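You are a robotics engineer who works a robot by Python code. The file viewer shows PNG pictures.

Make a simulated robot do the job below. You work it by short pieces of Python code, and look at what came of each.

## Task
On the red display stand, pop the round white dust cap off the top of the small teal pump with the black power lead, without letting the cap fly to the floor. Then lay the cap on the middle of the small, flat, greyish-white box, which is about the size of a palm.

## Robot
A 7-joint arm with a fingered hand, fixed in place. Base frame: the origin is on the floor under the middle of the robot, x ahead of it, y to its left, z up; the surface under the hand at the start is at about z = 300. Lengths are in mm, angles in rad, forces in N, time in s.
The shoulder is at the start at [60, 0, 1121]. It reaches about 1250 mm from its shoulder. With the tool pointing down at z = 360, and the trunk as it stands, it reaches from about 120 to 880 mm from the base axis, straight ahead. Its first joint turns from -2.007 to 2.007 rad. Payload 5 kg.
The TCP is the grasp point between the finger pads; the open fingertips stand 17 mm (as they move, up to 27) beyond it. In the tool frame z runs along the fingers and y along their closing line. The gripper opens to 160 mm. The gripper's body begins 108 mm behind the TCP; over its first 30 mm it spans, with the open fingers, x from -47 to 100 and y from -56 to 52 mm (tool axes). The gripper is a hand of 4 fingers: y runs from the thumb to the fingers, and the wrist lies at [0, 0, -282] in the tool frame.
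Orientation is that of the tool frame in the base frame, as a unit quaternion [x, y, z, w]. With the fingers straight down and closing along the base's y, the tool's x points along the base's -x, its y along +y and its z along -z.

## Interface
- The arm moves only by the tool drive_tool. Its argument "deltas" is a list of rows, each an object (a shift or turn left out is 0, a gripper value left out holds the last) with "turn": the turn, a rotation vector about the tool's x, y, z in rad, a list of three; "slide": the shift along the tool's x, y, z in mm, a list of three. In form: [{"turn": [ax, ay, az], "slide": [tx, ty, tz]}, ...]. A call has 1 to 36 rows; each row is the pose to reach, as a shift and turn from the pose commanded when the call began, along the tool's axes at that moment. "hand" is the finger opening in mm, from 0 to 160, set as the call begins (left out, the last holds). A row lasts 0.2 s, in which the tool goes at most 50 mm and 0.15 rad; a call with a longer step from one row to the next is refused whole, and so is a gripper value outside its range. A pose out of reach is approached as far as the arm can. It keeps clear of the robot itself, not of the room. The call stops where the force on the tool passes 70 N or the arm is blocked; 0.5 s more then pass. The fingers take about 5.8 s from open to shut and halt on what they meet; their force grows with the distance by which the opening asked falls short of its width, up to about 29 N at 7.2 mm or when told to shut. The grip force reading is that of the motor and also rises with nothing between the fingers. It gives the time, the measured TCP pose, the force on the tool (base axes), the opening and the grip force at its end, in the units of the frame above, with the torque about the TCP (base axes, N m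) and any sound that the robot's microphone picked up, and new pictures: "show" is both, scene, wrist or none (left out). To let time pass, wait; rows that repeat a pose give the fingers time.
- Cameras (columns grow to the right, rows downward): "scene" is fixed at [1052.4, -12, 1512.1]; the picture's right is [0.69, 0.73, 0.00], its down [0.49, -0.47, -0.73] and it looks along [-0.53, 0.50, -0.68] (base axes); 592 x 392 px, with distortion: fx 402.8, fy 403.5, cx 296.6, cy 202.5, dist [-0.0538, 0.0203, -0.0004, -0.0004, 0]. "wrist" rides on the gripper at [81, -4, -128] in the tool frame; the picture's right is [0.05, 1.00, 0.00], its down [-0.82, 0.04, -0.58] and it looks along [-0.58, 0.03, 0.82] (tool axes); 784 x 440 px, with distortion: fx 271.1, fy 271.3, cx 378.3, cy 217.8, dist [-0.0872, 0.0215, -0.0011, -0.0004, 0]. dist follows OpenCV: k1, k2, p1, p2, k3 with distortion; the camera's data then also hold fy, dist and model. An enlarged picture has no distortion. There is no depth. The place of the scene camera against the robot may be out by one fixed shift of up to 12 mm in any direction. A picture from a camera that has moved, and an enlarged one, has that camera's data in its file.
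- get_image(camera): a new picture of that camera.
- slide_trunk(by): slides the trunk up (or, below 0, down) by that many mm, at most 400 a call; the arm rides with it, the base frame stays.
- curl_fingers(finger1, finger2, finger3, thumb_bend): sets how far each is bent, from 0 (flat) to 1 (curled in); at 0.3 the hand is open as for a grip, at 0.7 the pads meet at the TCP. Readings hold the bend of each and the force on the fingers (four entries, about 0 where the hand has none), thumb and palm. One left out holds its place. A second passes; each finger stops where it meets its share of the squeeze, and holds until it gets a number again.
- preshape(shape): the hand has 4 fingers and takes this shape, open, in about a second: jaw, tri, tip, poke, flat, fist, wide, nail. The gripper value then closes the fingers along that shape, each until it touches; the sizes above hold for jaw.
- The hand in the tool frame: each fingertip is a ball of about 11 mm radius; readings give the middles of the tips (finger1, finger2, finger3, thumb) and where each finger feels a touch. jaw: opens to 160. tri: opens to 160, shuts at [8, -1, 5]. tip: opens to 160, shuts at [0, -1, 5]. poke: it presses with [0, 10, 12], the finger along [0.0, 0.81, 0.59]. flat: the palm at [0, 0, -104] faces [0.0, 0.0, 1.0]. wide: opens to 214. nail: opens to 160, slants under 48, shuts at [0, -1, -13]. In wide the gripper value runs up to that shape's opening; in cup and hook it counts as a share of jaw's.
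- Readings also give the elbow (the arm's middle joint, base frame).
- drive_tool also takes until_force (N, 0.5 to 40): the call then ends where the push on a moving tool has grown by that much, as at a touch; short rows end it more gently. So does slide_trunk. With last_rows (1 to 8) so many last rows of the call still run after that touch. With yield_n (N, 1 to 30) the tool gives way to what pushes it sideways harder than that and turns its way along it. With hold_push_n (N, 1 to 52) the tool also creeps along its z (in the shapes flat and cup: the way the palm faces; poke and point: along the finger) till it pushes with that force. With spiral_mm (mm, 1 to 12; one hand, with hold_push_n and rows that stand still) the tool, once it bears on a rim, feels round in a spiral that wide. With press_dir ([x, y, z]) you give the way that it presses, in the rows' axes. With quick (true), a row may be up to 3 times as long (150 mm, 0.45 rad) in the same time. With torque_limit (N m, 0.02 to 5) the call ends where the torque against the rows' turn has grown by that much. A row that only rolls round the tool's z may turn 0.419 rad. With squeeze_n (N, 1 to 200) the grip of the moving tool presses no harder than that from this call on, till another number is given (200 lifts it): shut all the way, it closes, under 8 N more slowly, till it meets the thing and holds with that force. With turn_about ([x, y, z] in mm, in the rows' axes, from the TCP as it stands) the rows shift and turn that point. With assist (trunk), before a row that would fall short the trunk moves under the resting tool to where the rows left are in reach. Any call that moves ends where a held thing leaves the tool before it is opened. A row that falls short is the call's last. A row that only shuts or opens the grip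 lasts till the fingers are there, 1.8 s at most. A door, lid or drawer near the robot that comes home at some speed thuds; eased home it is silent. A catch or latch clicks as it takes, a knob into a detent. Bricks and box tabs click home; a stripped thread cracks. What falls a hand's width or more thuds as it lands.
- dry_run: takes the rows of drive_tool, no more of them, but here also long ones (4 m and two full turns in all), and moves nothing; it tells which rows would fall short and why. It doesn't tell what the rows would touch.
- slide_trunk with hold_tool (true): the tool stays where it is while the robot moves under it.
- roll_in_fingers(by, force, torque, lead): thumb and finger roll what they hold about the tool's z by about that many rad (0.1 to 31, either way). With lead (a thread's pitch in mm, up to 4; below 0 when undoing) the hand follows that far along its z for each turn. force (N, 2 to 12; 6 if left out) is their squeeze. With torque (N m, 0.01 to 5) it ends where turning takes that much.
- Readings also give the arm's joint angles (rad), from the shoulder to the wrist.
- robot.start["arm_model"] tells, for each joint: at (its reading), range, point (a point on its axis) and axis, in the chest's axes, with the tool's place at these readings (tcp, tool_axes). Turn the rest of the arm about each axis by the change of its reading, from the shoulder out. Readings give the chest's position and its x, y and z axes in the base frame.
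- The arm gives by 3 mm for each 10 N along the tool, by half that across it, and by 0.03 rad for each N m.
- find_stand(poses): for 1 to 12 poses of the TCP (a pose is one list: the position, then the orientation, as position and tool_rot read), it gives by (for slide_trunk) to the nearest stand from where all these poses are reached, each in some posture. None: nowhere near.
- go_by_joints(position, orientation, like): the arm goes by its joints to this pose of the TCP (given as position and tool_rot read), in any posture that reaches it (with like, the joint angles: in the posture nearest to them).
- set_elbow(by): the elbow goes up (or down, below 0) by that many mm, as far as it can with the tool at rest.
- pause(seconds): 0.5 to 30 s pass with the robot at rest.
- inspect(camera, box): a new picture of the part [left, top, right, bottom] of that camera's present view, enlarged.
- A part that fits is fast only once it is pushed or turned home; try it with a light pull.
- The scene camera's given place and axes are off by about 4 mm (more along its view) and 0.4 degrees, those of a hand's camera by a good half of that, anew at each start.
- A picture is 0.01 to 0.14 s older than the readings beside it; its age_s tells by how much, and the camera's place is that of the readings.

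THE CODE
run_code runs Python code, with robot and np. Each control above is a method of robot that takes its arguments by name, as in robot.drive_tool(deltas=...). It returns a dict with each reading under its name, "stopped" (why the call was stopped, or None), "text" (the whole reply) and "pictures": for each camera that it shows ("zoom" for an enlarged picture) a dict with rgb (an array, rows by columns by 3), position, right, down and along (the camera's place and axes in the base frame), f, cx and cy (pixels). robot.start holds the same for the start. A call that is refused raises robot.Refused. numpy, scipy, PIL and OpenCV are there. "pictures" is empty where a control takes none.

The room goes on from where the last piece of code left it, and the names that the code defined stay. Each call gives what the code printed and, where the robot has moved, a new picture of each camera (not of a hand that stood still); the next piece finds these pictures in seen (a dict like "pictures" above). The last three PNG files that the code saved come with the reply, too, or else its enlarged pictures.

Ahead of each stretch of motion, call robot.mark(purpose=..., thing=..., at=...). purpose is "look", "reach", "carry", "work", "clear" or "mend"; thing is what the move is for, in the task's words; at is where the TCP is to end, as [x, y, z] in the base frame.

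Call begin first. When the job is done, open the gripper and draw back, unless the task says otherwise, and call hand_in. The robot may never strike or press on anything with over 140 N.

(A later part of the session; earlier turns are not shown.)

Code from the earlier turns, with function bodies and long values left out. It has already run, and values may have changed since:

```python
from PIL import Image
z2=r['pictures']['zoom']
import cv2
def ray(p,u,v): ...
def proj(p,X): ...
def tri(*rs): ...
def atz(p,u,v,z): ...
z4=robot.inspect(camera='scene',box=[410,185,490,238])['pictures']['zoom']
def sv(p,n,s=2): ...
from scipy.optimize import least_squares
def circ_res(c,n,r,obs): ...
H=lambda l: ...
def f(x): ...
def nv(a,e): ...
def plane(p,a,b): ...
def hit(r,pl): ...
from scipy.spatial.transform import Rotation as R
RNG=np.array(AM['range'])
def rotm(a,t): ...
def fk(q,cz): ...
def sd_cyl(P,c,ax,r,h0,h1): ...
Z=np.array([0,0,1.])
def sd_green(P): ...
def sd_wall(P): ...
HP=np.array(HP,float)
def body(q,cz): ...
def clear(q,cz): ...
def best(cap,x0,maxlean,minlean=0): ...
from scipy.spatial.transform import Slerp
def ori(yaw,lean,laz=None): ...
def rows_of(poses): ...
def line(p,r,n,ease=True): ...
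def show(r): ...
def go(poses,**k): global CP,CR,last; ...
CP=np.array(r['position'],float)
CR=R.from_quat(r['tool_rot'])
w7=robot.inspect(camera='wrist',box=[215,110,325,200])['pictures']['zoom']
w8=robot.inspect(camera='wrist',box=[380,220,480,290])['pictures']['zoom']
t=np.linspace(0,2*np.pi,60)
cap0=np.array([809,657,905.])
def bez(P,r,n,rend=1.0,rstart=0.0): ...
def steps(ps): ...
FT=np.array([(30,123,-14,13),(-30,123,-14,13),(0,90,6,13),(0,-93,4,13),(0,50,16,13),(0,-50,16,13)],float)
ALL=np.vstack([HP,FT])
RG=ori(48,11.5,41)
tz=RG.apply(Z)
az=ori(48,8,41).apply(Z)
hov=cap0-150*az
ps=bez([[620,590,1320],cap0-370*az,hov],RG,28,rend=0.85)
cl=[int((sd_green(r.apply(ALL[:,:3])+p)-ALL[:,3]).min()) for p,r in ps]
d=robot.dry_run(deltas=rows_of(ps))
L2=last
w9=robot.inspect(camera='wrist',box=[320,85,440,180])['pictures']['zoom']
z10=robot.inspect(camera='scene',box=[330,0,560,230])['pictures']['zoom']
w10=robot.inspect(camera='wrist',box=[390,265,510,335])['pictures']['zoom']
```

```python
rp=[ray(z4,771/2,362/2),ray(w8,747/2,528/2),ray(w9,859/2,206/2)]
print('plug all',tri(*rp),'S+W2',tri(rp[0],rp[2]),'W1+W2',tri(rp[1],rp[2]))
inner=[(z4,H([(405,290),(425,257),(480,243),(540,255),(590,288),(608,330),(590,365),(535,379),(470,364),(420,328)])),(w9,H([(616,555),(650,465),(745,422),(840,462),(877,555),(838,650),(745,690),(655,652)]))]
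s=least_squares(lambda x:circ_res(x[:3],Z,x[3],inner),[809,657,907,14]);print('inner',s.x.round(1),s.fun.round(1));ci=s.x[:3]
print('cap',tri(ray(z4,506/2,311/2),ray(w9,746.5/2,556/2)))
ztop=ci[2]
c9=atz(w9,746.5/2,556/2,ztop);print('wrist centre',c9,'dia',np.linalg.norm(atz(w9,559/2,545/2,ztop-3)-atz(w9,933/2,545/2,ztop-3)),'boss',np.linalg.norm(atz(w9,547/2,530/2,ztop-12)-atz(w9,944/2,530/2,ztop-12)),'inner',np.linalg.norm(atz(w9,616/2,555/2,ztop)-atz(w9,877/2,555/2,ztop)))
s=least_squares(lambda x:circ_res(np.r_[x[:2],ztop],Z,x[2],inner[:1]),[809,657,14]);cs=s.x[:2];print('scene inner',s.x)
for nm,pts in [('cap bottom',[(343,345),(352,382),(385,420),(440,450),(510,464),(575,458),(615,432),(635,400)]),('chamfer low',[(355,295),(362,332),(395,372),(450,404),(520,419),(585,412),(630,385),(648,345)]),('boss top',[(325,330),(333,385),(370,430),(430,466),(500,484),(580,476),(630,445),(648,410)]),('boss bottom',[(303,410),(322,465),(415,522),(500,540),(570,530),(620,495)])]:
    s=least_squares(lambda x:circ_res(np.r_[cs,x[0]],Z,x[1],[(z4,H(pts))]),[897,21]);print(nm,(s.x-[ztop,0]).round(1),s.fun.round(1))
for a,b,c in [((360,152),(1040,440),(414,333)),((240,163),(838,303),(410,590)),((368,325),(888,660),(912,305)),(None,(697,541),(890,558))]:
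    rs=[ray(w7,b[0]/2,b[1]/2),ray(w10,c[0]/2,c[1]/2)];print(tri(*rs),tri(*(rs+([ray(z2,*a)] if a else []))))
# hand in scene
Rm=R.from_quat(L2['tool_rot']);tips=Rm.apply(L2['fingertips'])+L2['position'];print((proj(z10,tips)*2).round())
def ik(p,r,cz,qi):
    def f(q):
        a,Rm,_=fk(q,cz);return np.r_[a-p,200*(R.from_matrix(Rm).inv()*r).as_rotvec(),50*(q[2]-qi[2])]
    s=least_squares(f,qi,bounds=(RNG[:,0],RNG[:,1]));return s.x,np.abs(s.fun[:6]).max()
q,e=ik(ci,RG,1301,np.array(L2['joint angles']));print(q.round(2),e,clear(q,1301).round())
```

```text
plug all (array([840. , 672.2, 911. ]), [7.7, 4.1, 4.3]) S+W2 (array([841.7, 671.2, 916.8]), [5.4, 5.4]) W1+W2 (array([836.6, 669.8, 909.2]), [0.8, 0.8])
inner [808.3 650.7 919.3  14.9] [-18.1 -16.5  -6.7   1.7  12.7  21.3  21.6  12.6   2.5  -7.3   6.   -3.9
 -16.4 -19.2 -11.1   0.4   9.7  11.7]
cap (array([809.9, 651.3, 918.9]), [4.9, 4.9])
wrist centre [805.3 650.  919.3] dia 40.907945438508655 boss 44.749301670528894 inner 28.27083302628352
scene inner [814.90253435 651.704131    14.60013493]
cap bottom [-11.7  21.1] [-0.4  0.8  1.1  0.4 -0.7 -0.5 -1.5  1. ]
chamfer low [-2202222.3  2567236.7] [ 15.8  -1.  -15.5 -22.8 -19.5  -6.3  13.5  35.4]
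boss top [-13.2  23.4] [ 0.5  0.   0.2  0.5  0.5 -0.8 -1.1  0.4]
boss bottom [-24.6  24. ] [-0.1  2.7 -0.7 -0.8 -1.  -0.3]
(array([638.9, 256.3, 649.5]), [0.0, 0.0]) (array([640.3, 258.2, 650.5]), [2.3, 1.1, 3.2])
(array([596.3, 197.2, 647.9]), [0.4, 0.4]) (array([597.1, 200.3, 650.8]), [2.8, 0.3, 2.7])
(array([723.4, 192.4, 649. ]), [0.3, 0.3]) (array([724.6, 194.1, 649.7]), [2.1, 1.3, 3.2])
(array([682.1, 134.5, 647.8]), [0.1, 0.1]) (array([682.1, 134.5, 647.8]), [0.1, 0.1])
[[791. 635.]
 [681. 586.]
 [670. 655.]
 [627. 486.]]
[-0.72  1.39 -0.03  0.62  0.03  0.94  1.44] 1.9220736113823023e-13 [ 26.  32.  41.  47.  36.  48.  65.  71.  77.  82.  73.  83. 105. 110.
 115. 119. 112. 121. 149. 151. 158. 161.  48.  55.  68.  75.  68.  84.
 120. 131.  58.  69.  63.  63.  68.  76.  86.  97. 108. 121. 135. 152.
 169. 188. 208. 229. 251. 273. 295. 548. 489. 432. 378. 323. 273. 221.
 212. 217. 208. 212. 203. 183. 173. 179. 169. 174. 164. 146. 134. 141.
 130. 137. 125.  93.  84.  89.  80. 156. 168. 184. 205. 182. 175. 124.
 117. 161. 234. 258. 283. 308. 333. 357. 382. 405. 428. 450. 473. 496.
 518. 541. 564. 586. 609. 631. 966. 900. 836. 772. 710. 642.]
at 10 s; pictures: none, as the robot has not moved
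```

```python
cap1=atz(w9,746.5/2,556/2,911);print(cap1)
RG=ori(48,9.5,39);tz=RG.apply(Z)
PINCH=np.array([-0.2,-1.3,5.5])
g=cap1-3*Z-RG.apply(PINCH);pre=g-35*az
for p in (g,pre):
    q,e=ik(p,RG,1301,np.array(L2['joint angles']));print(p.round(1),q.round(2),e,clear(q,1301).min().round(),sd_green(np.array([p+RG.apply([-68,y,z]) for y in (-20,20) for z in (-150,-115)])).round())
robot.mark(purpose='reach',thing='round white dust cap',at=[float(v) for v in g])
go(line(pre,RG,8),hand=62)
L3=last
w11=robot.inspect(camera='wrist',box=[300,140,460,240])['pictures']['zoom'];sv(w11,'w11')
z11=robot.inspect(camera='scene',box=[330,20,560,250])['pictures']['zoom'];sv(z11,'z11')
```

```text
[804.6 648.9 911. ]
[805.  647.6 913.5] [-0.73  1.42 -0.03  0.56  0.03  1.    1.44] 3.410605131648481e-13 25.0 [17. 22. 40. 44.]
[801.3 644.4 948.2] [-0.73  1.34 -0.03  0.64  0.03  0.99  1.44] 2.2737367544323206e-13 26.0 [25. 18. 46. 40.]
time_s: 11.9
position: [801.2, 643.8, 947.5]
tool_rot: [0.911, 0.404, 0.079, -0.021]
ft_force: [-0.2, 0.4, 0.2]
moment: [0.03, -0.04, 0.0]
width: 61.0
finger_force: 0.1
shape: tip
bend: [0.01, 0.55, 0.01, 0.55]
finger forces: [0.0, 0.0, 0.0, 0.0, 0.1, 0.0]
fingertips: [[30.4, 125.2, -15.3], [-0.8, 40.2, 6.4], [-30.2, 124.3, -15.0], [-0.5, -43.8, 4.7]]
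joint angles: [-0.728, 1.344, -0.035, 0.637, 0.031, 0.995, 1.442]
elbow: [432.4, 330.8, 1370.1]
joints allow a turn about the tool's z of: [1.745, -4.712]
trunk travel left (down, up): [-656.0, 334.0]
chest position: [-0.5, 0.4, 1301.1]
chest axes: [[1.0, 0.0, 0.0001], [0.0, 1.0, -0.0002], [-0.0001, 0.0002, 1.0]]
at 12 s; pictures: scene, wrist, w11.png, z11.png
```

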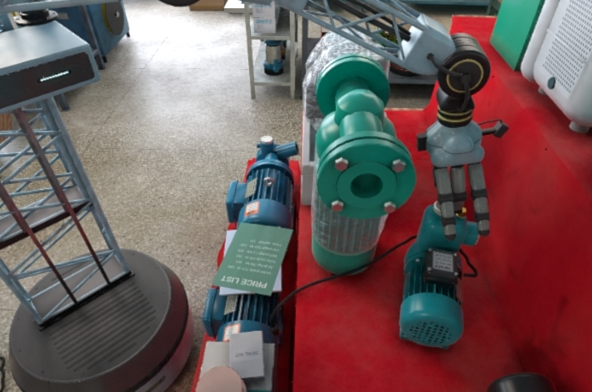

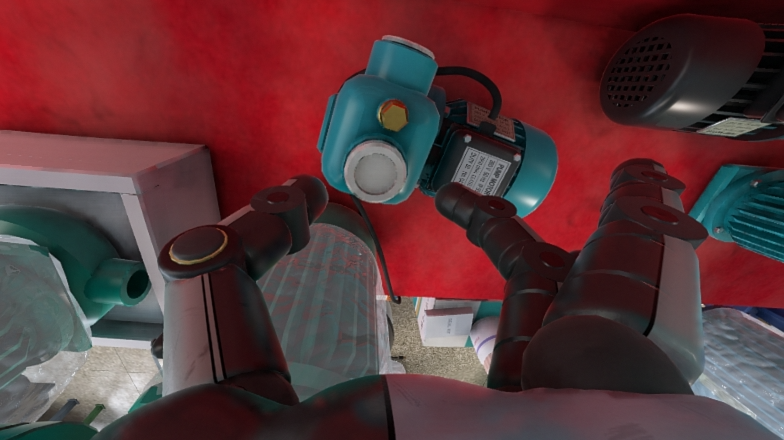

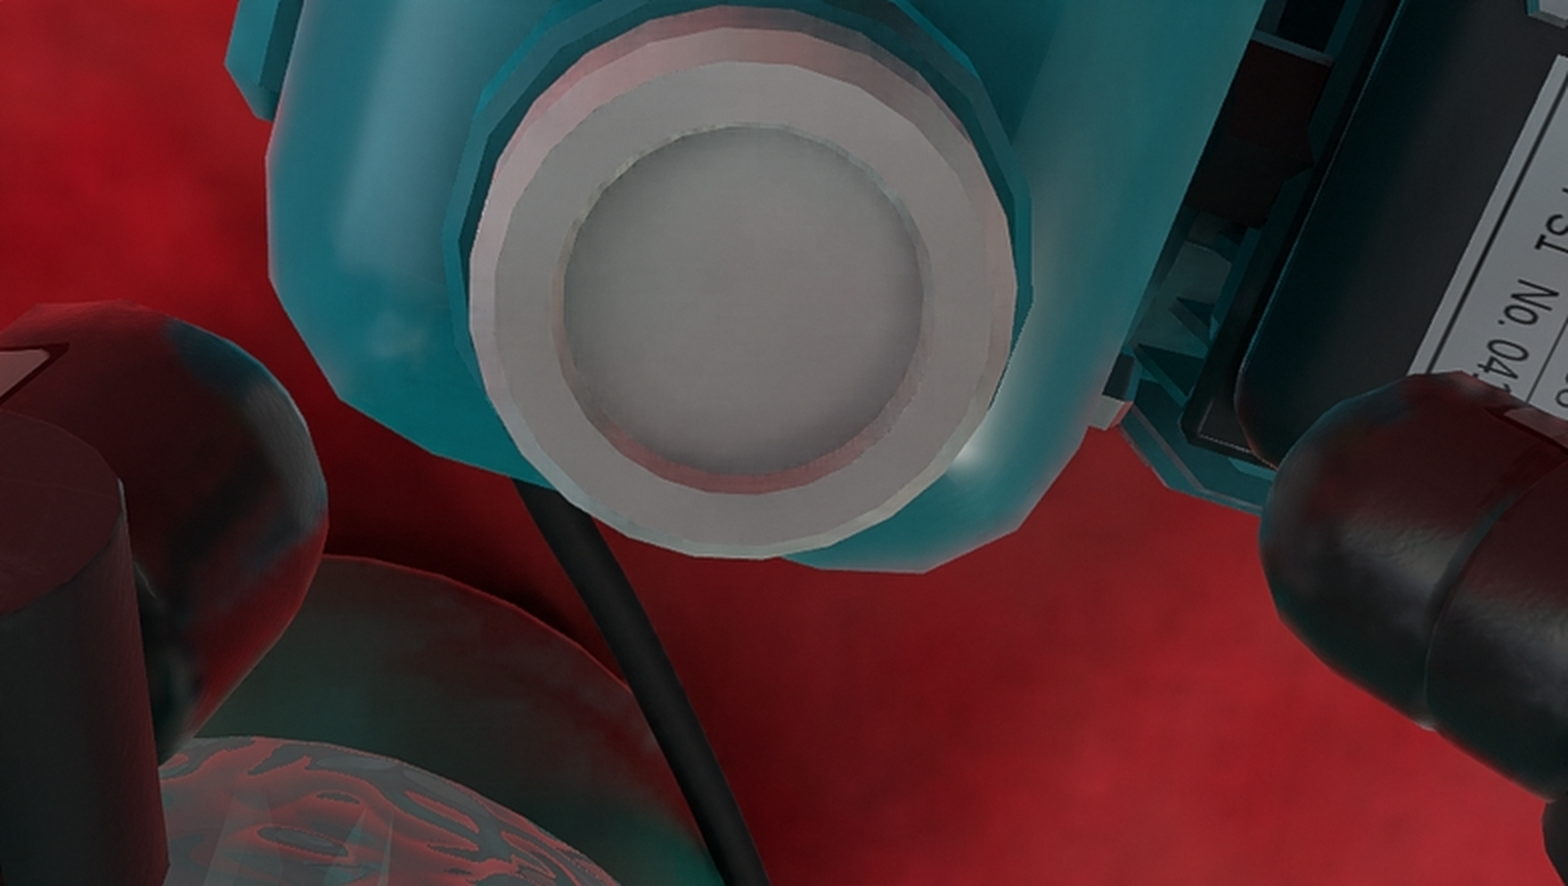

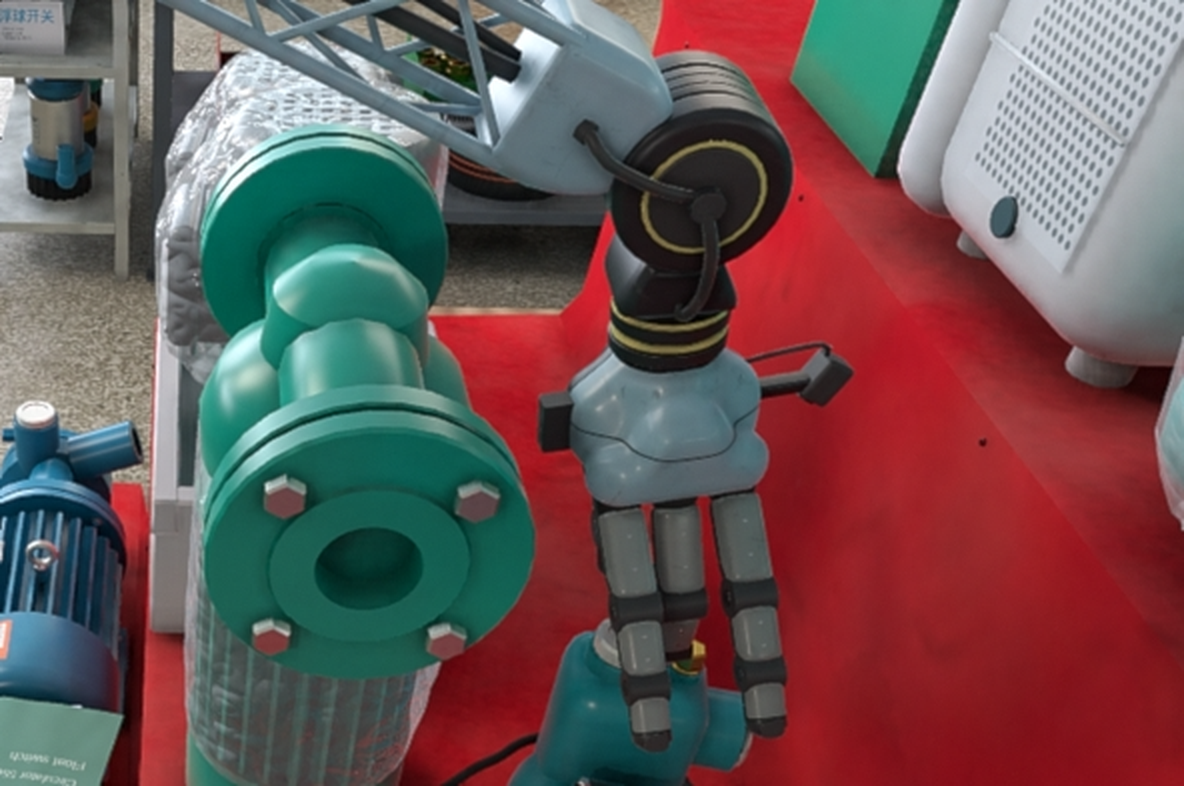

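```python
i11=(w11,H([(552,300),(565,235),(605,182),(665,140),(745,122),(820,138),(880,178),(920,235),(933,310),(915,385),(885,430),(820,477),(745,493),(665,480),(600,435),(562,370)]))
s=least_squares(lambda x:circ_res(x[:3],Z,x[3],[inner[1],i11]),[805,649,911,14]);print('inner',s.x.round(1),s.fun.round(1))
for z in (905,908,911,914,917):
    a=least_squares(lambda x:circ_res(np.r_[x[:2],z],Z,x[2],[inner[1]]),[805,649,14]).x
    b=least_squares(lambda x:circ_res(np.r_[x[:2],z],Z,x[2],[i11]),[805,649,14]).x
    print(z,a.round(2),b.round(2),np.linalg.norm(atz(w9,559/2,545/2,z-2.5)-atz(w9,933/2,545/2,z-2.5)).round(2),np.linalg.norm(atz(w11,469/2,300/2,z-2.5)-atz(w11,1017/2,295/2,z-2.5)).round(2))
o8=(w8,H([(690,484),(730,473),(760,449),(776,415)]))
w12=robot.inspect(camera='wrist',box=[340,80,540,210])['pictures']['zoom'];sv(w12,'w12')
Rm=R.from_quat(L3['tool_rot']);tips=Rm.apply(L3['fingertips'])+L3['position'];print(tips.round(1),(proj(w11,tips)*2).round())
im=cv2.resize(w11['rgb'],None,fx=2,fy=2)
for tp in tips[[1,3]]:
    v=tp-w11['position'];v/=np.linalg.norm(v);a=np.cross(v,Z);a/=np.linalg.norm(a);b=np.cross(v,a)
    cv2.polylines(im,[(proj(w11,tp+11*(np.outer(np.cos(t),a)+np.outer(np.sin(t),b)))*2).astype(np.int32)],True,(255,255,0),1)
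Image.fromarray(im).save('o.png')
```

```text
inner [804.5 649.1 913.5  14.4] [-0.4  0.1  0.3  0.8  0.8  0.2  0.4 -0.  -0.4  0.8 -0.8 -0.6  0.2 -0.1
  0.   0.4 -0.5 -0.7 -0.5 -0.2 -0.4  0.7  0.7 -0.2]
905 [803.96 647.87  14.92] [803.01 646.96  15.11] 42.97 43.76
908 [804.19 648.28  14.76] [803.54 647.71  14.86] 42.61 42.98
911 [804.42 648.7   14.61] [804.07 648.47  14.61] 42.05 42.34
914 [804.65 649.11  14.45] [804.59 649.22  14.36] 41.69 41.64
917 [804.88 649.52  14.29] [805.12 649.98  14.11] 41.19 40.92
[[911.9 580.3 970.7]
 [831.2 616.8 942.1]
 [871.3 536.5 960.6]
 [769.1 673.4 941.7]] [[3180.  337.]
 [1372.  552.]
 [2590. 1147.]
 [  93.  505.]]
at 12 s; pictures: w12.png, o.png
```

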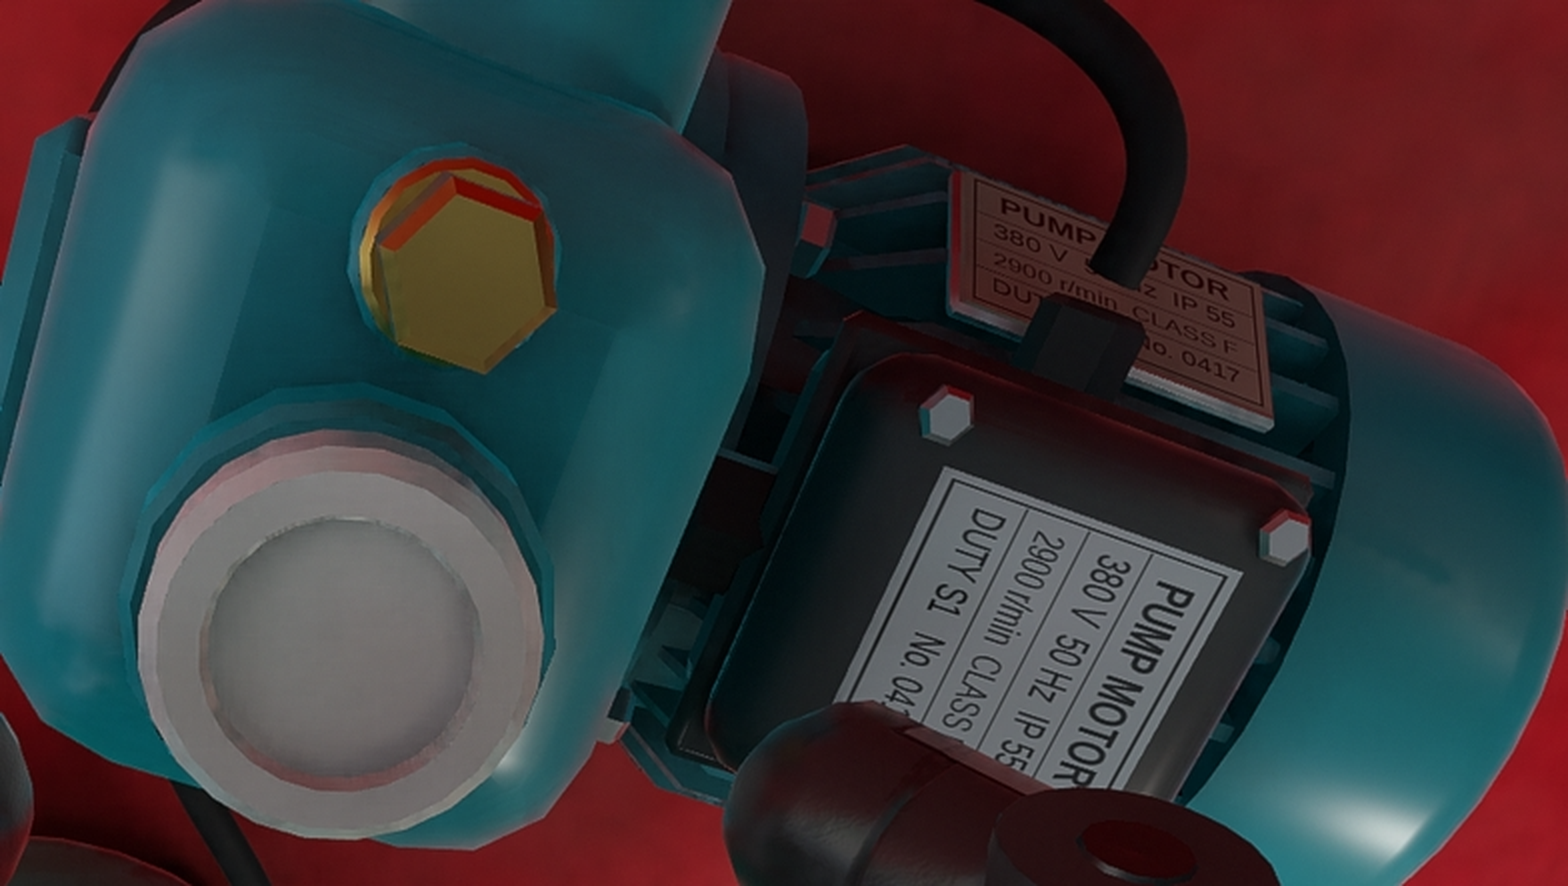

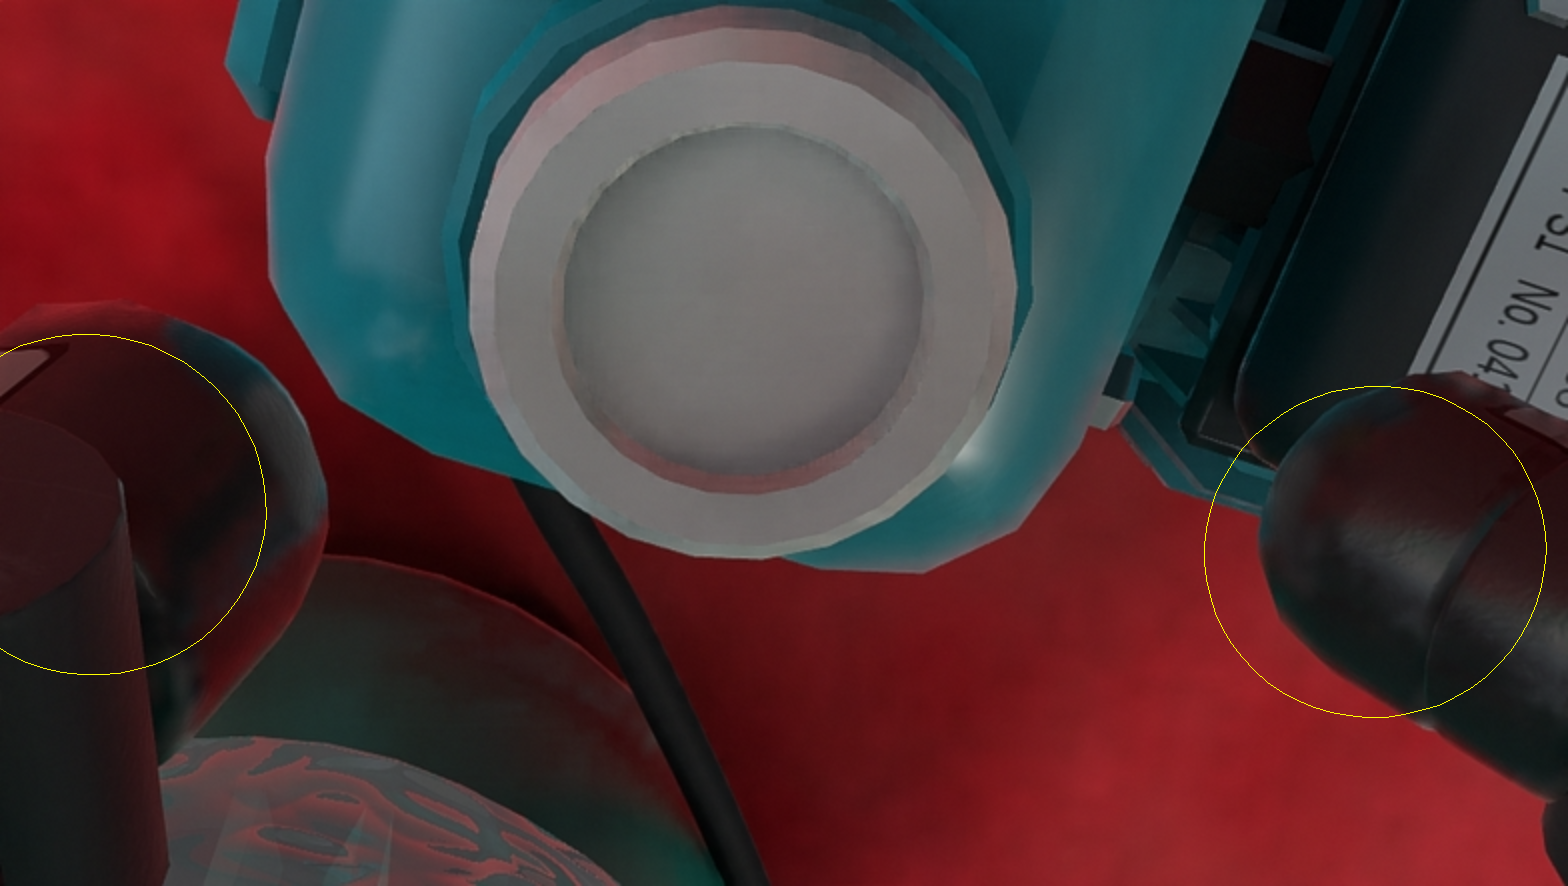

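```python
z12=robot.inspect(camera='scene',box=[415,185,515,251])['pictures']['zoom']
z13=robot.inspect(camera='scene',box=[410,50,530,130])['pictures']['zoom']
def ball(p,im,c,r,col=(255,255,0)):
    v=c-p['position'];v/=np.linalg.norm(v);a=np.cross(v,Z);a/=np.linalg.norm(a);b=np.cross(v,a)
    cv2.polylines(im,[(proj(p,c+r*(np.outer(np.cos(t),a)+np.outer(np.sin(t),b)))*2+.5).round().astype(np.int32)],True,col,1)
im=cv2.resize(z12['rgb'],None,fx=2,fy=2,interpolation=cv2.INTER_CUBIC)
for tp in tips[:3]:ball(z12,im,tp,11)
Image.fromarray(im).save('o1.png');print(proj(z12,tips)*2)
im=cv2.resize(z13['rgb'],None,fx=2,fy=2,interpolation=cv2.INTER_CUBIC)
qq=np.array(L3['joint angles']);p_,R_,P_=fk(qq,1301.1);print(p_,P_[5])
wr=Rm.apply([0,0,-282])+L3['position'];a6=np.cross(P_[5]-P_[4],P_[6]-P_[5]);a6/=-np.linalg.norm(a6);print(wr,a6)
for h in (0,30,40,50,60):
    u=(proj(z13,wr+a6*h)*2)[0];print(h,u);cv2.circle(im,tuple(int(x) for x in u),3,(0,255,0),-1)
Image.fromarray(im).save('o2.png')
```

```text
[[720.68395683 529.71265578]
 [352.51970596 295.56396376]
 [332.27901728 574.67309222]
 [223.95990113  -8.04640095]]
[801.96824965 644.89043121 949.69624485] [ 765.45022218  615.78390464 1227.4986146 ]
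[ 765.38797802  615.00427997 1225.73066975] [ 0.65060648 -0.7593848   0.00677736]
0 [409.19908261 181.6107819 ]
30 [441.51024178 257.14191319]
40 [452.77918858 283.48440048]
50 [464.31200841 310.443722  ]
60 [476.11807932 338.04180003]
at 12 s; pictures: o1.png, o2.png
```

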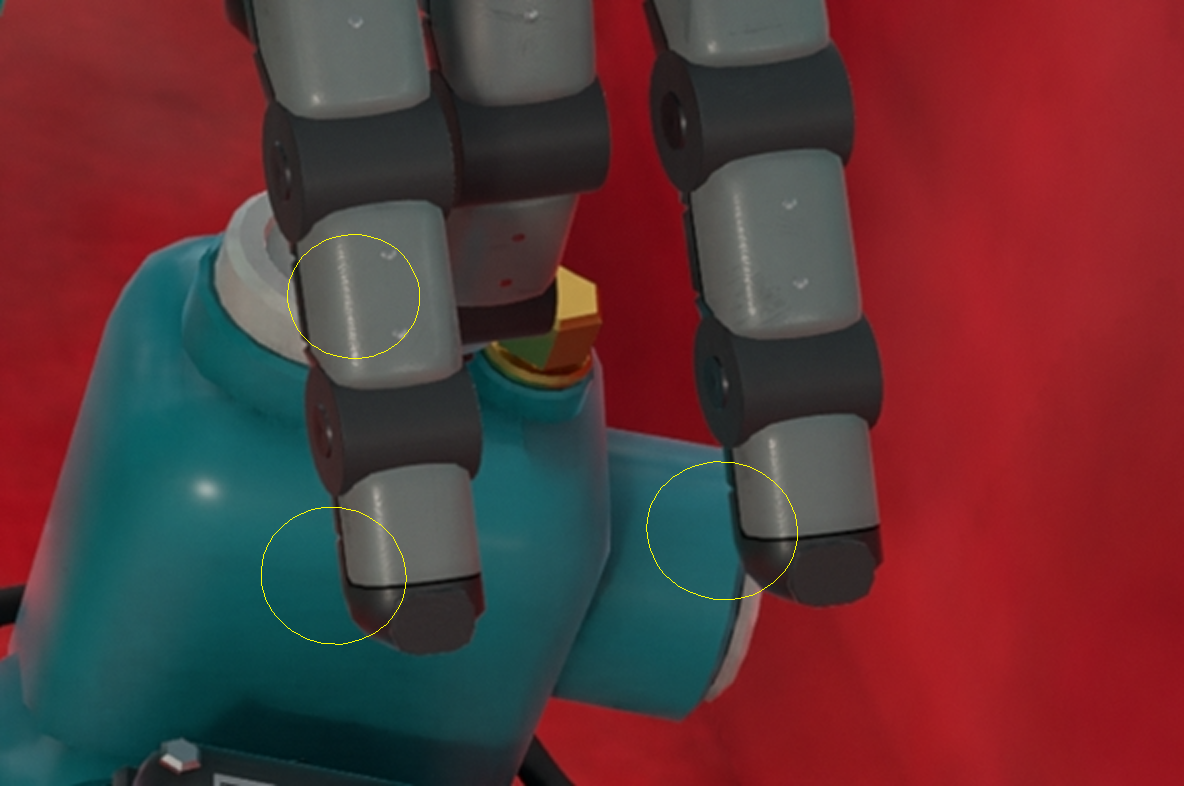

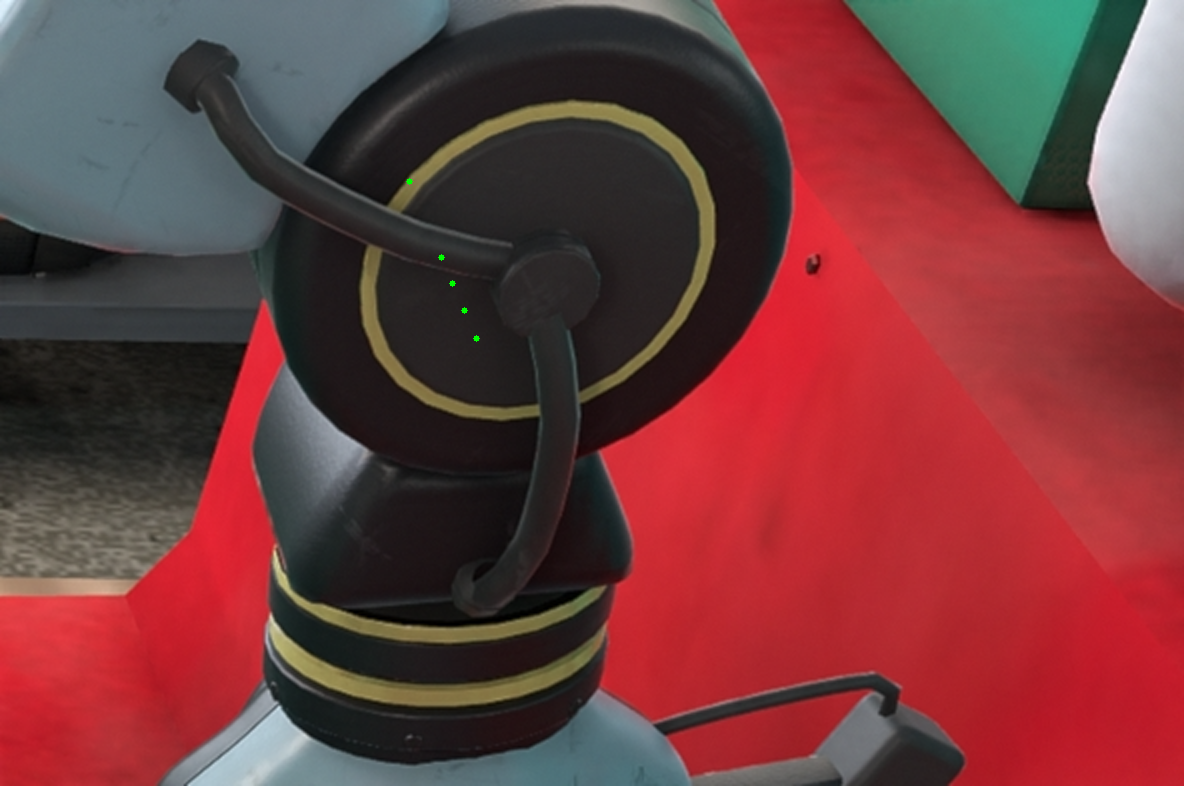

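```python
o,d=ray(z4,506/2,311/2);print('seen',proj(z12,o+900*d)*2)
ty=RG.apply([0,1,0])
for z in (909,911,913.5,916):
    c=atz(w11,742.5/2,307.5/2,z)-3*ty;print(z,c.round(1),proj(z12,c)*2)
print('plug',tri(ray(w9,859/2,206/2),ray(w12,464/2,276/2)),'bolt',tri(ray(w9,1348/2,382/2),ray(w12,949/2,418/2)),'label',tri(ray(w9,1345/2,432/2),ray(w12,944/2,466/2)))
print(tri(ray(w8,747/2,528/2),ray(w12,464/2,276/2)))
```

```text
seen [[344.82383055 251.56661201]]
909 [801.9 650.4 908.9] [[267.02817924 259.25885068]]
911 [802.2 650.9 910.9] [[272.4073643  251.12440811]]
913.5 [802.7 651.6 913.4] [[279.95132021 241.06609821]]
916 [803.1 652.2 915.9] [[286.76718734 230.95586091]]
plug (array([836.9, 668.9, 905.6]), [0.2, 0.2]) bolt (array([876.1, 606.9, 850.2]), [0.1, 0.1]) label (array([872.4, 601.7, 849.8]), [0.0, 0.0])
(array([836.5, 670. , 909.3]), [0.6, 0.6])
at 12 s; pictures: none, as the robot has not moved
```

```python
capT=np.array([802.3,651.0,911.5]);PINCH=np.array([-0.4,-0.8,5.5])
g=capT-3*Z-RG.apply(PINCH);err=np.array(L3['position'])-CP;print(g,err)
robot.mark(purpose='reach',thing='round white dust cap',at=[float(v) for v in g])
go(line(g-err,RG,6),hand=54,until_force=4)
def tipsw(r):return (R.from_quat(r['tool_rot']).apply(r['fingertips'])+r['position']).round(1)
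print(tipsw(last))
w13=robot.inspect(camera='wrist',box=[290,150,470,260])['pictures']['zoom'];sv(w13,'w13')
z14=robot.inspect(camera='scene',box=[400,175,500,241])['pictures']['zoom'];sv(z14,'z14')
```

```text
[802.45116008 650.1861905  914.01043235] [-0.11394356 -0.60832412 -0.65012121]
time_s: 13.9
position: [803.7, 650.7, 914.8]
tool_rot: [0.911, 0.404, 0.079, -0.021]
ft_force: [0.0, -0.1, -0.4]
moment: [-0.03, 0.01, 0.0]
width: 52.6
finger_force: 0.1
shape: tip
bend: [0.02, 0.57, 0.02, 0.57]
finger forces: [0.0, 0.0, 0.0, 0.1, 0.0, 0.1]
fingertips: [[30.2, 123.9, -15.4], [-0.1, 36.8, 5.4], [-30.5, 123.9, -15.7], [0.3, -39.3, 4.1]]
joint angles: [-0.731, 1.419, -0.037, 0.553, 0.031, 1.005, 1.447]
elbow: [433.2, 329.0, 1331.5]
joints allow a turn about the tool's z of: [1.571, -4.712]
trunk travel left (down, up): [-656.0, 334.0]
chest position: [-0.4, 0.5, 1301.1]
chest axes: [[1.0, 0.0, 0.0], [0.0, 1.0, -0.0003], [0.0, 0.0003, 1.0]]
[[913.3 587.9 938. ]
 [831.5 626.4 910.4]
 [873.2 543.4 928.6]
 [775.4 677.8 909.8]]
at 14 s; pictures: scene, wrist, w13.png, z14.png
```

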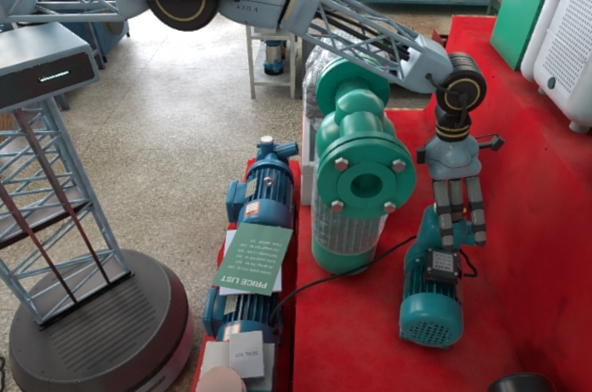

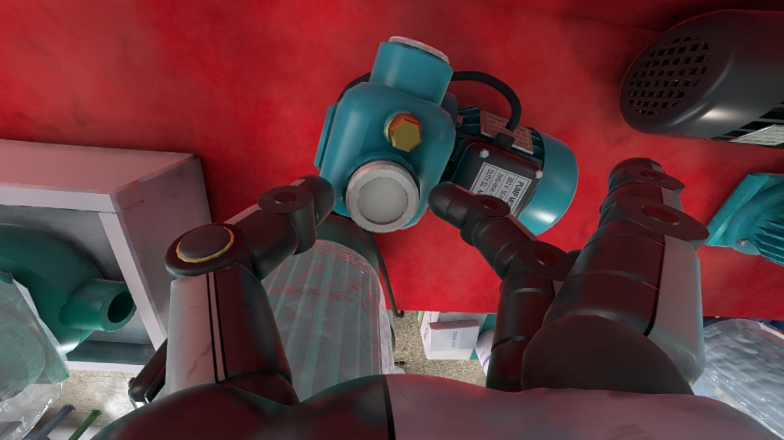

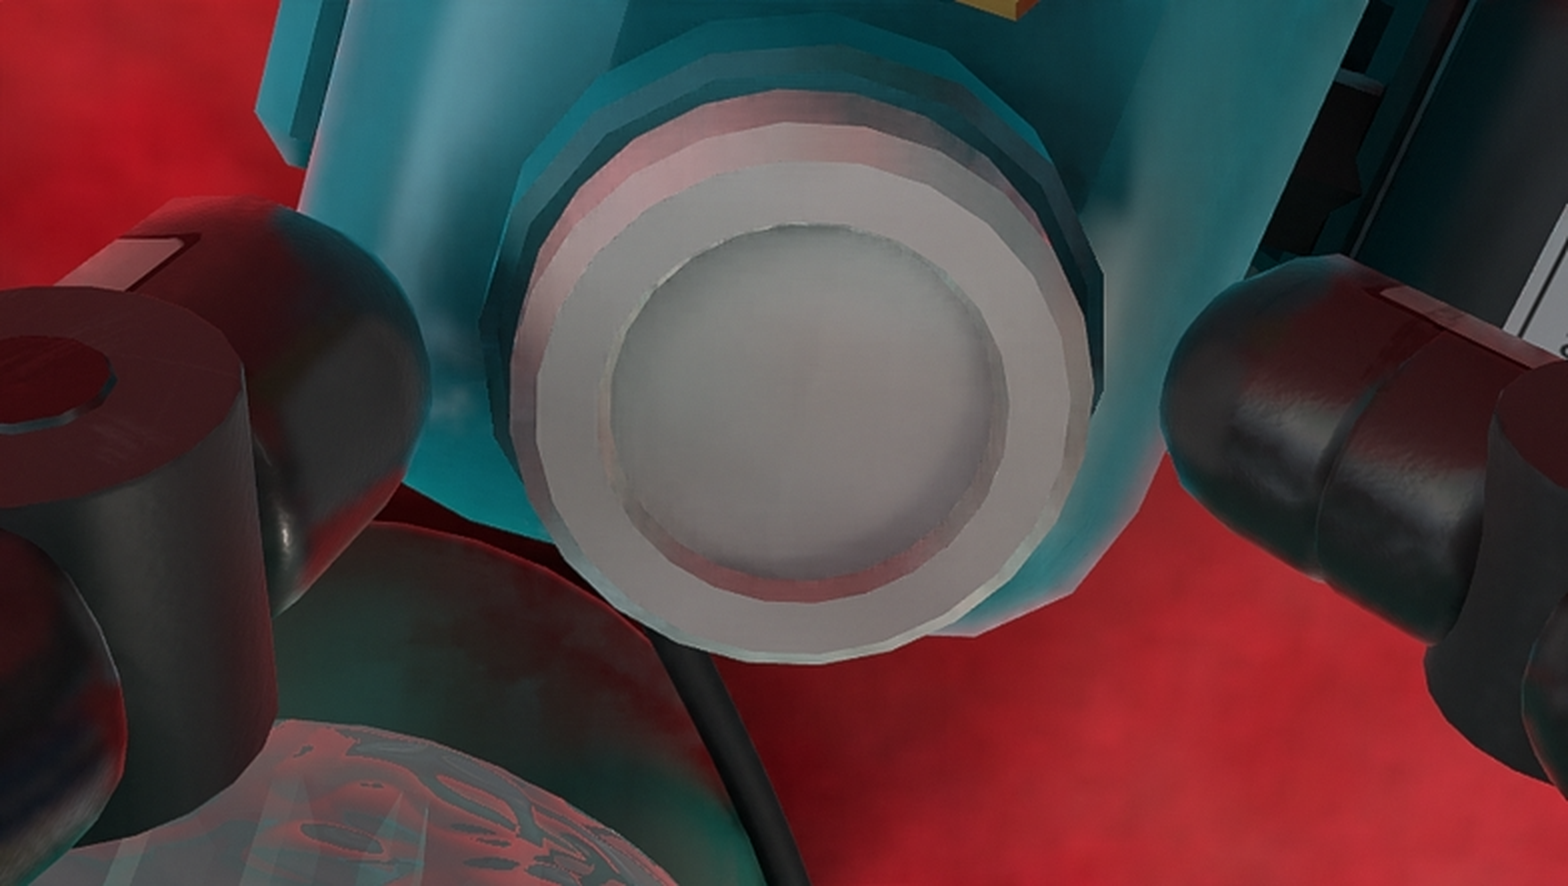

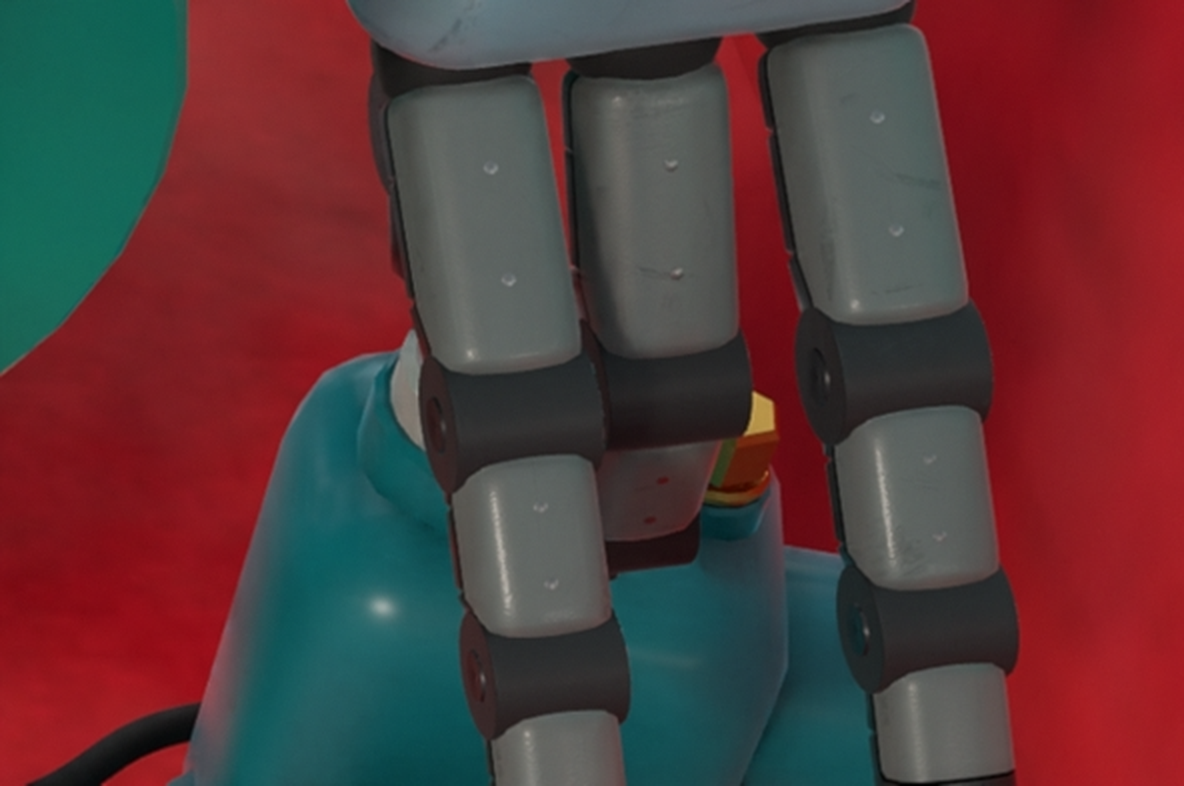

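```python
i13=(w13,H([(598,415),(610,350),(650,287),(720,240),(805,222),(890,240),(965,295),(1000,350),(1009,405),(995,475),(955,535),(885,585),(810,603),(725,592),(655,550),(612,485)]))
s=least_squares(lambda x:circ_res(x[:3],Z,x[3],[inner[1],i11,i13]),[805,649,911,14]);print('inner',s.x.round(1),s.fun.std())
p=CP+np.array([-0.6,-0.5,-1.4])
robot.mark(purpose='reach',thing='round white dust cap',at=[float(v) for v in p])
go([(p,RG)]*4,hand=0,squeeze_n=20)
print(tipsw(last))
w14=robot.inspect(camera='wrist',box=[290,150,470,260])['pictures']['zoom'];sv(w14,'w14')
```

```text
inner [805.  649.2 914.9  14.3] 1.515042472109591
time_s: 15.2
position: [802.4, 650.1, 913.5]
tool_rot: [0.911, 0.405, 0.079, -0.021]
ft_force: [0.6, 0.8, 1.8]
mean force: [-0.17, -0.08, 0.5]
moment: [0.0, -0.03, -0.03]
width: 39.6
finger_force: 4.9
shape: tip
bend: [0.08, 0.6, 0.08, 0.6]
finger forces: [0.0, 3.9, 0.1, 0.0, 4.0, 0.0]
fingertips: [[30.0, 116.5, -9.0], [0.1, 30.1, 6.1], [-30.2, 118.1, -9.3], [-0.2, -33.1, 3.8]]
touch: [-, [-2.3, 22.8, 11.4], -, [-1.7, -24.4, 11.0]]
joint angles: [-0.73, 1.421, -0.037, 0.555, 0.033, 1.002, 1.447]
elbow: [432.1, 331.4, 1331.7]
joints allow a turn about the tool's z of: [1.571, -4.712]
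trunk travel left (down, up): [-656.0, 334.0]
chest position: [-0.4, 0.5, 1301.1]
chest axes: [[1.0, 0.0, 0.0], [0.0, 1.0, -0.0003], [0.0, 0.0003, 1.0]]
[[907.3 593.  930.2]
 [825.5 630.6 908.3]
 [868.8 547.7 920.9]
 [778.2 672.6 908.9]]
at 15 s; pictures: scene, wrist, w14.png
```

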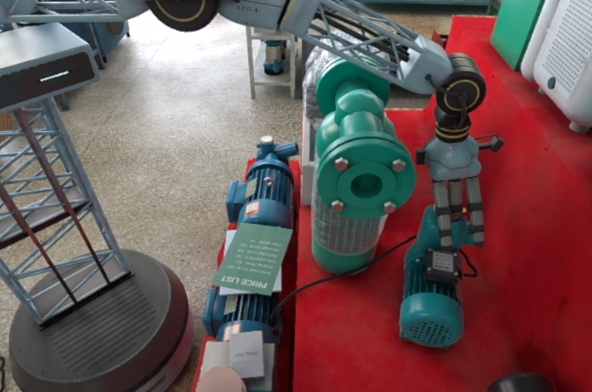

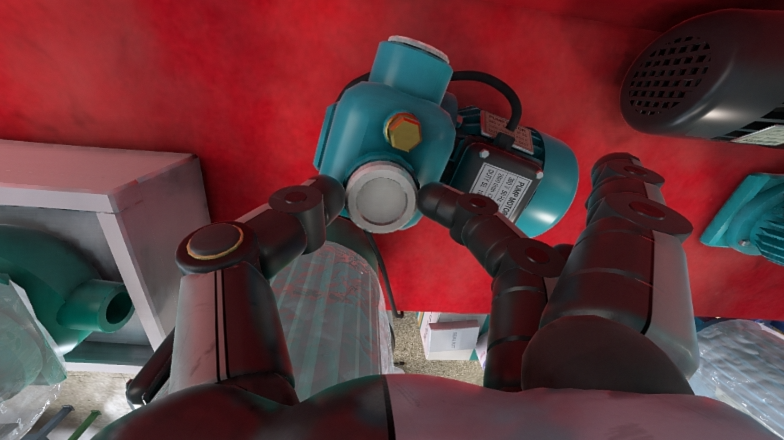

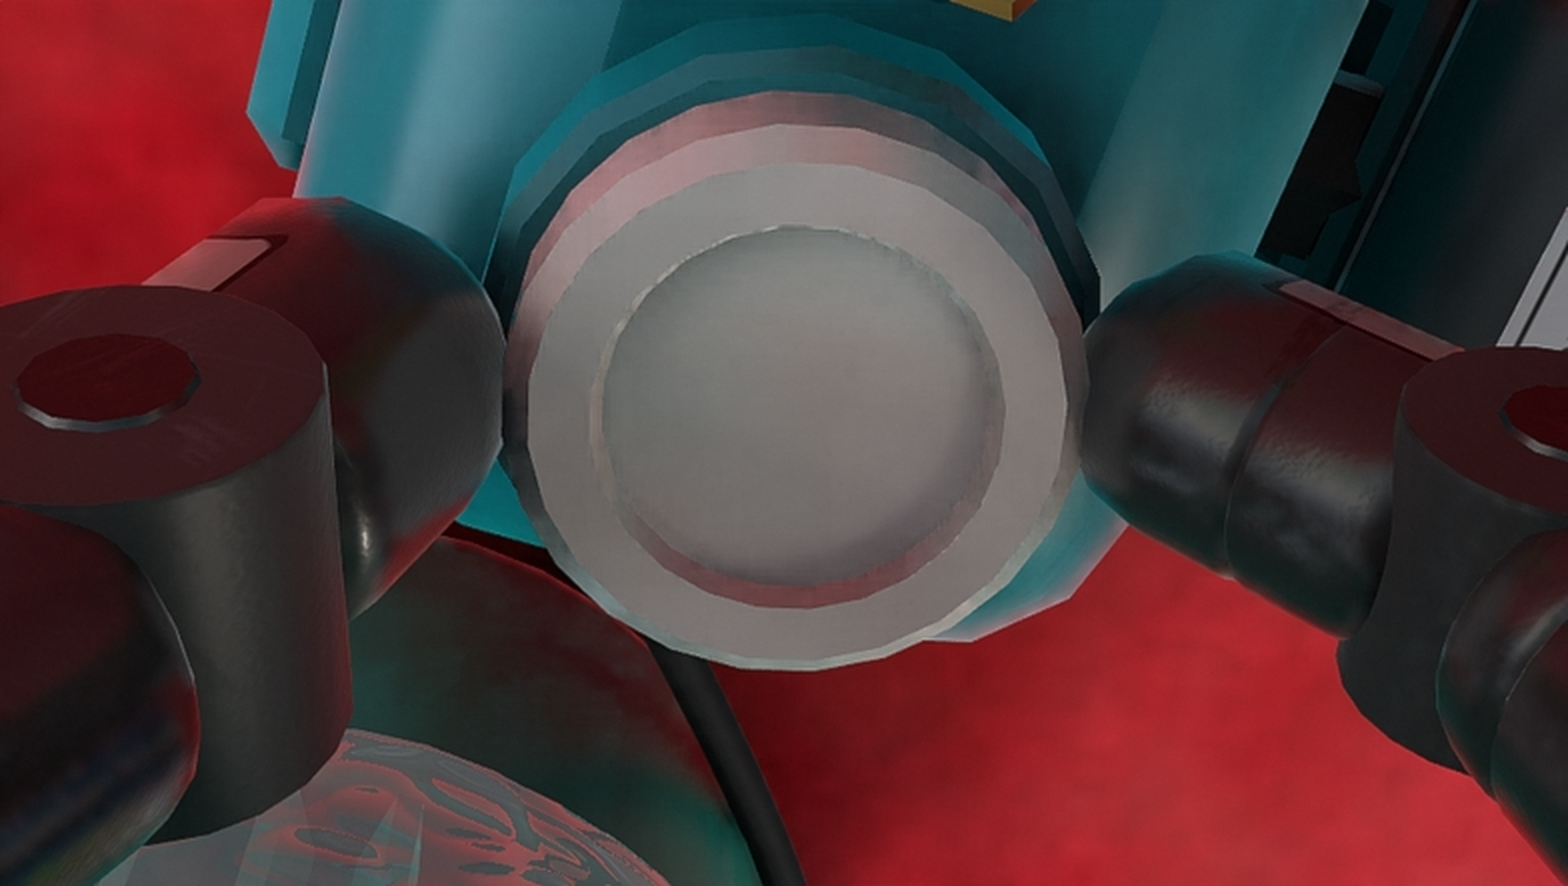

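```python
p=CP+np.array([0,0,2.5])
robot.mark(purpose='work',thing='round white dust cap',at=[float(v) for v in p])
go(line(p,RG,4)+[(p,RG)]*2,hand=0,squeeze_n=20)
print(tipsw(last))
w14=robot.inspect(camera='wrist',box=[290,150,470,260])['pictures']['zoom'];sv(w14,'w14')
```

```text
time_s: 16.6
position: [802.4, 649.2, 913.6]
tool_rot: [0.911, 0.404, 0.079, -0.021]
ft_force: [-0.3, 0.2, -0.9]
mean force: [-0.39, 0.63, 0.2]
moment: [0.02, 0.02, 0.02]
width: 38.6
finger_force: 5.1
shape: tip
bend: [0.1, 0.61, 0.1, 0.6]
finger forces: [0.0, 3.5, 0.0, 0.0, 3.9, 0.1]
fingertips: [[30.4, 115.9, -8.7], [-0.5, 28.8, 6.2], [-29.3, 115.7, -7.5], [-0.2, -33.1, 3.8]]
touch: [-, [-1.5, 20.8, 8.7], -, [0.3, -24.5, 9.7]]
joint angles: [-0.73, 1.417, -0.035, 0.56, 0.033, 1.002, 1.445]
elbow: [433.6, 332.5, 1334.3]
joints allow a turn about the tool's z of: [1.571, -4.712]
trunk travel left (down, up): [-656.0, 334.0]
chest position: [-0.3, 0.6, 1301.1]
chest axes: [[1.0, 0.0, -0.0001], [0.0, 1.0, -0.0004], [0.0001, 0.0004, 1.0]]
[[907.1 592.6 930. ]
 [824.2 630.1 908.1]
 [867.6 549.1 919.2]
 [778.3 671.7 909. ]]
at 17 s; pictures: scene, wrist, w14.png
```

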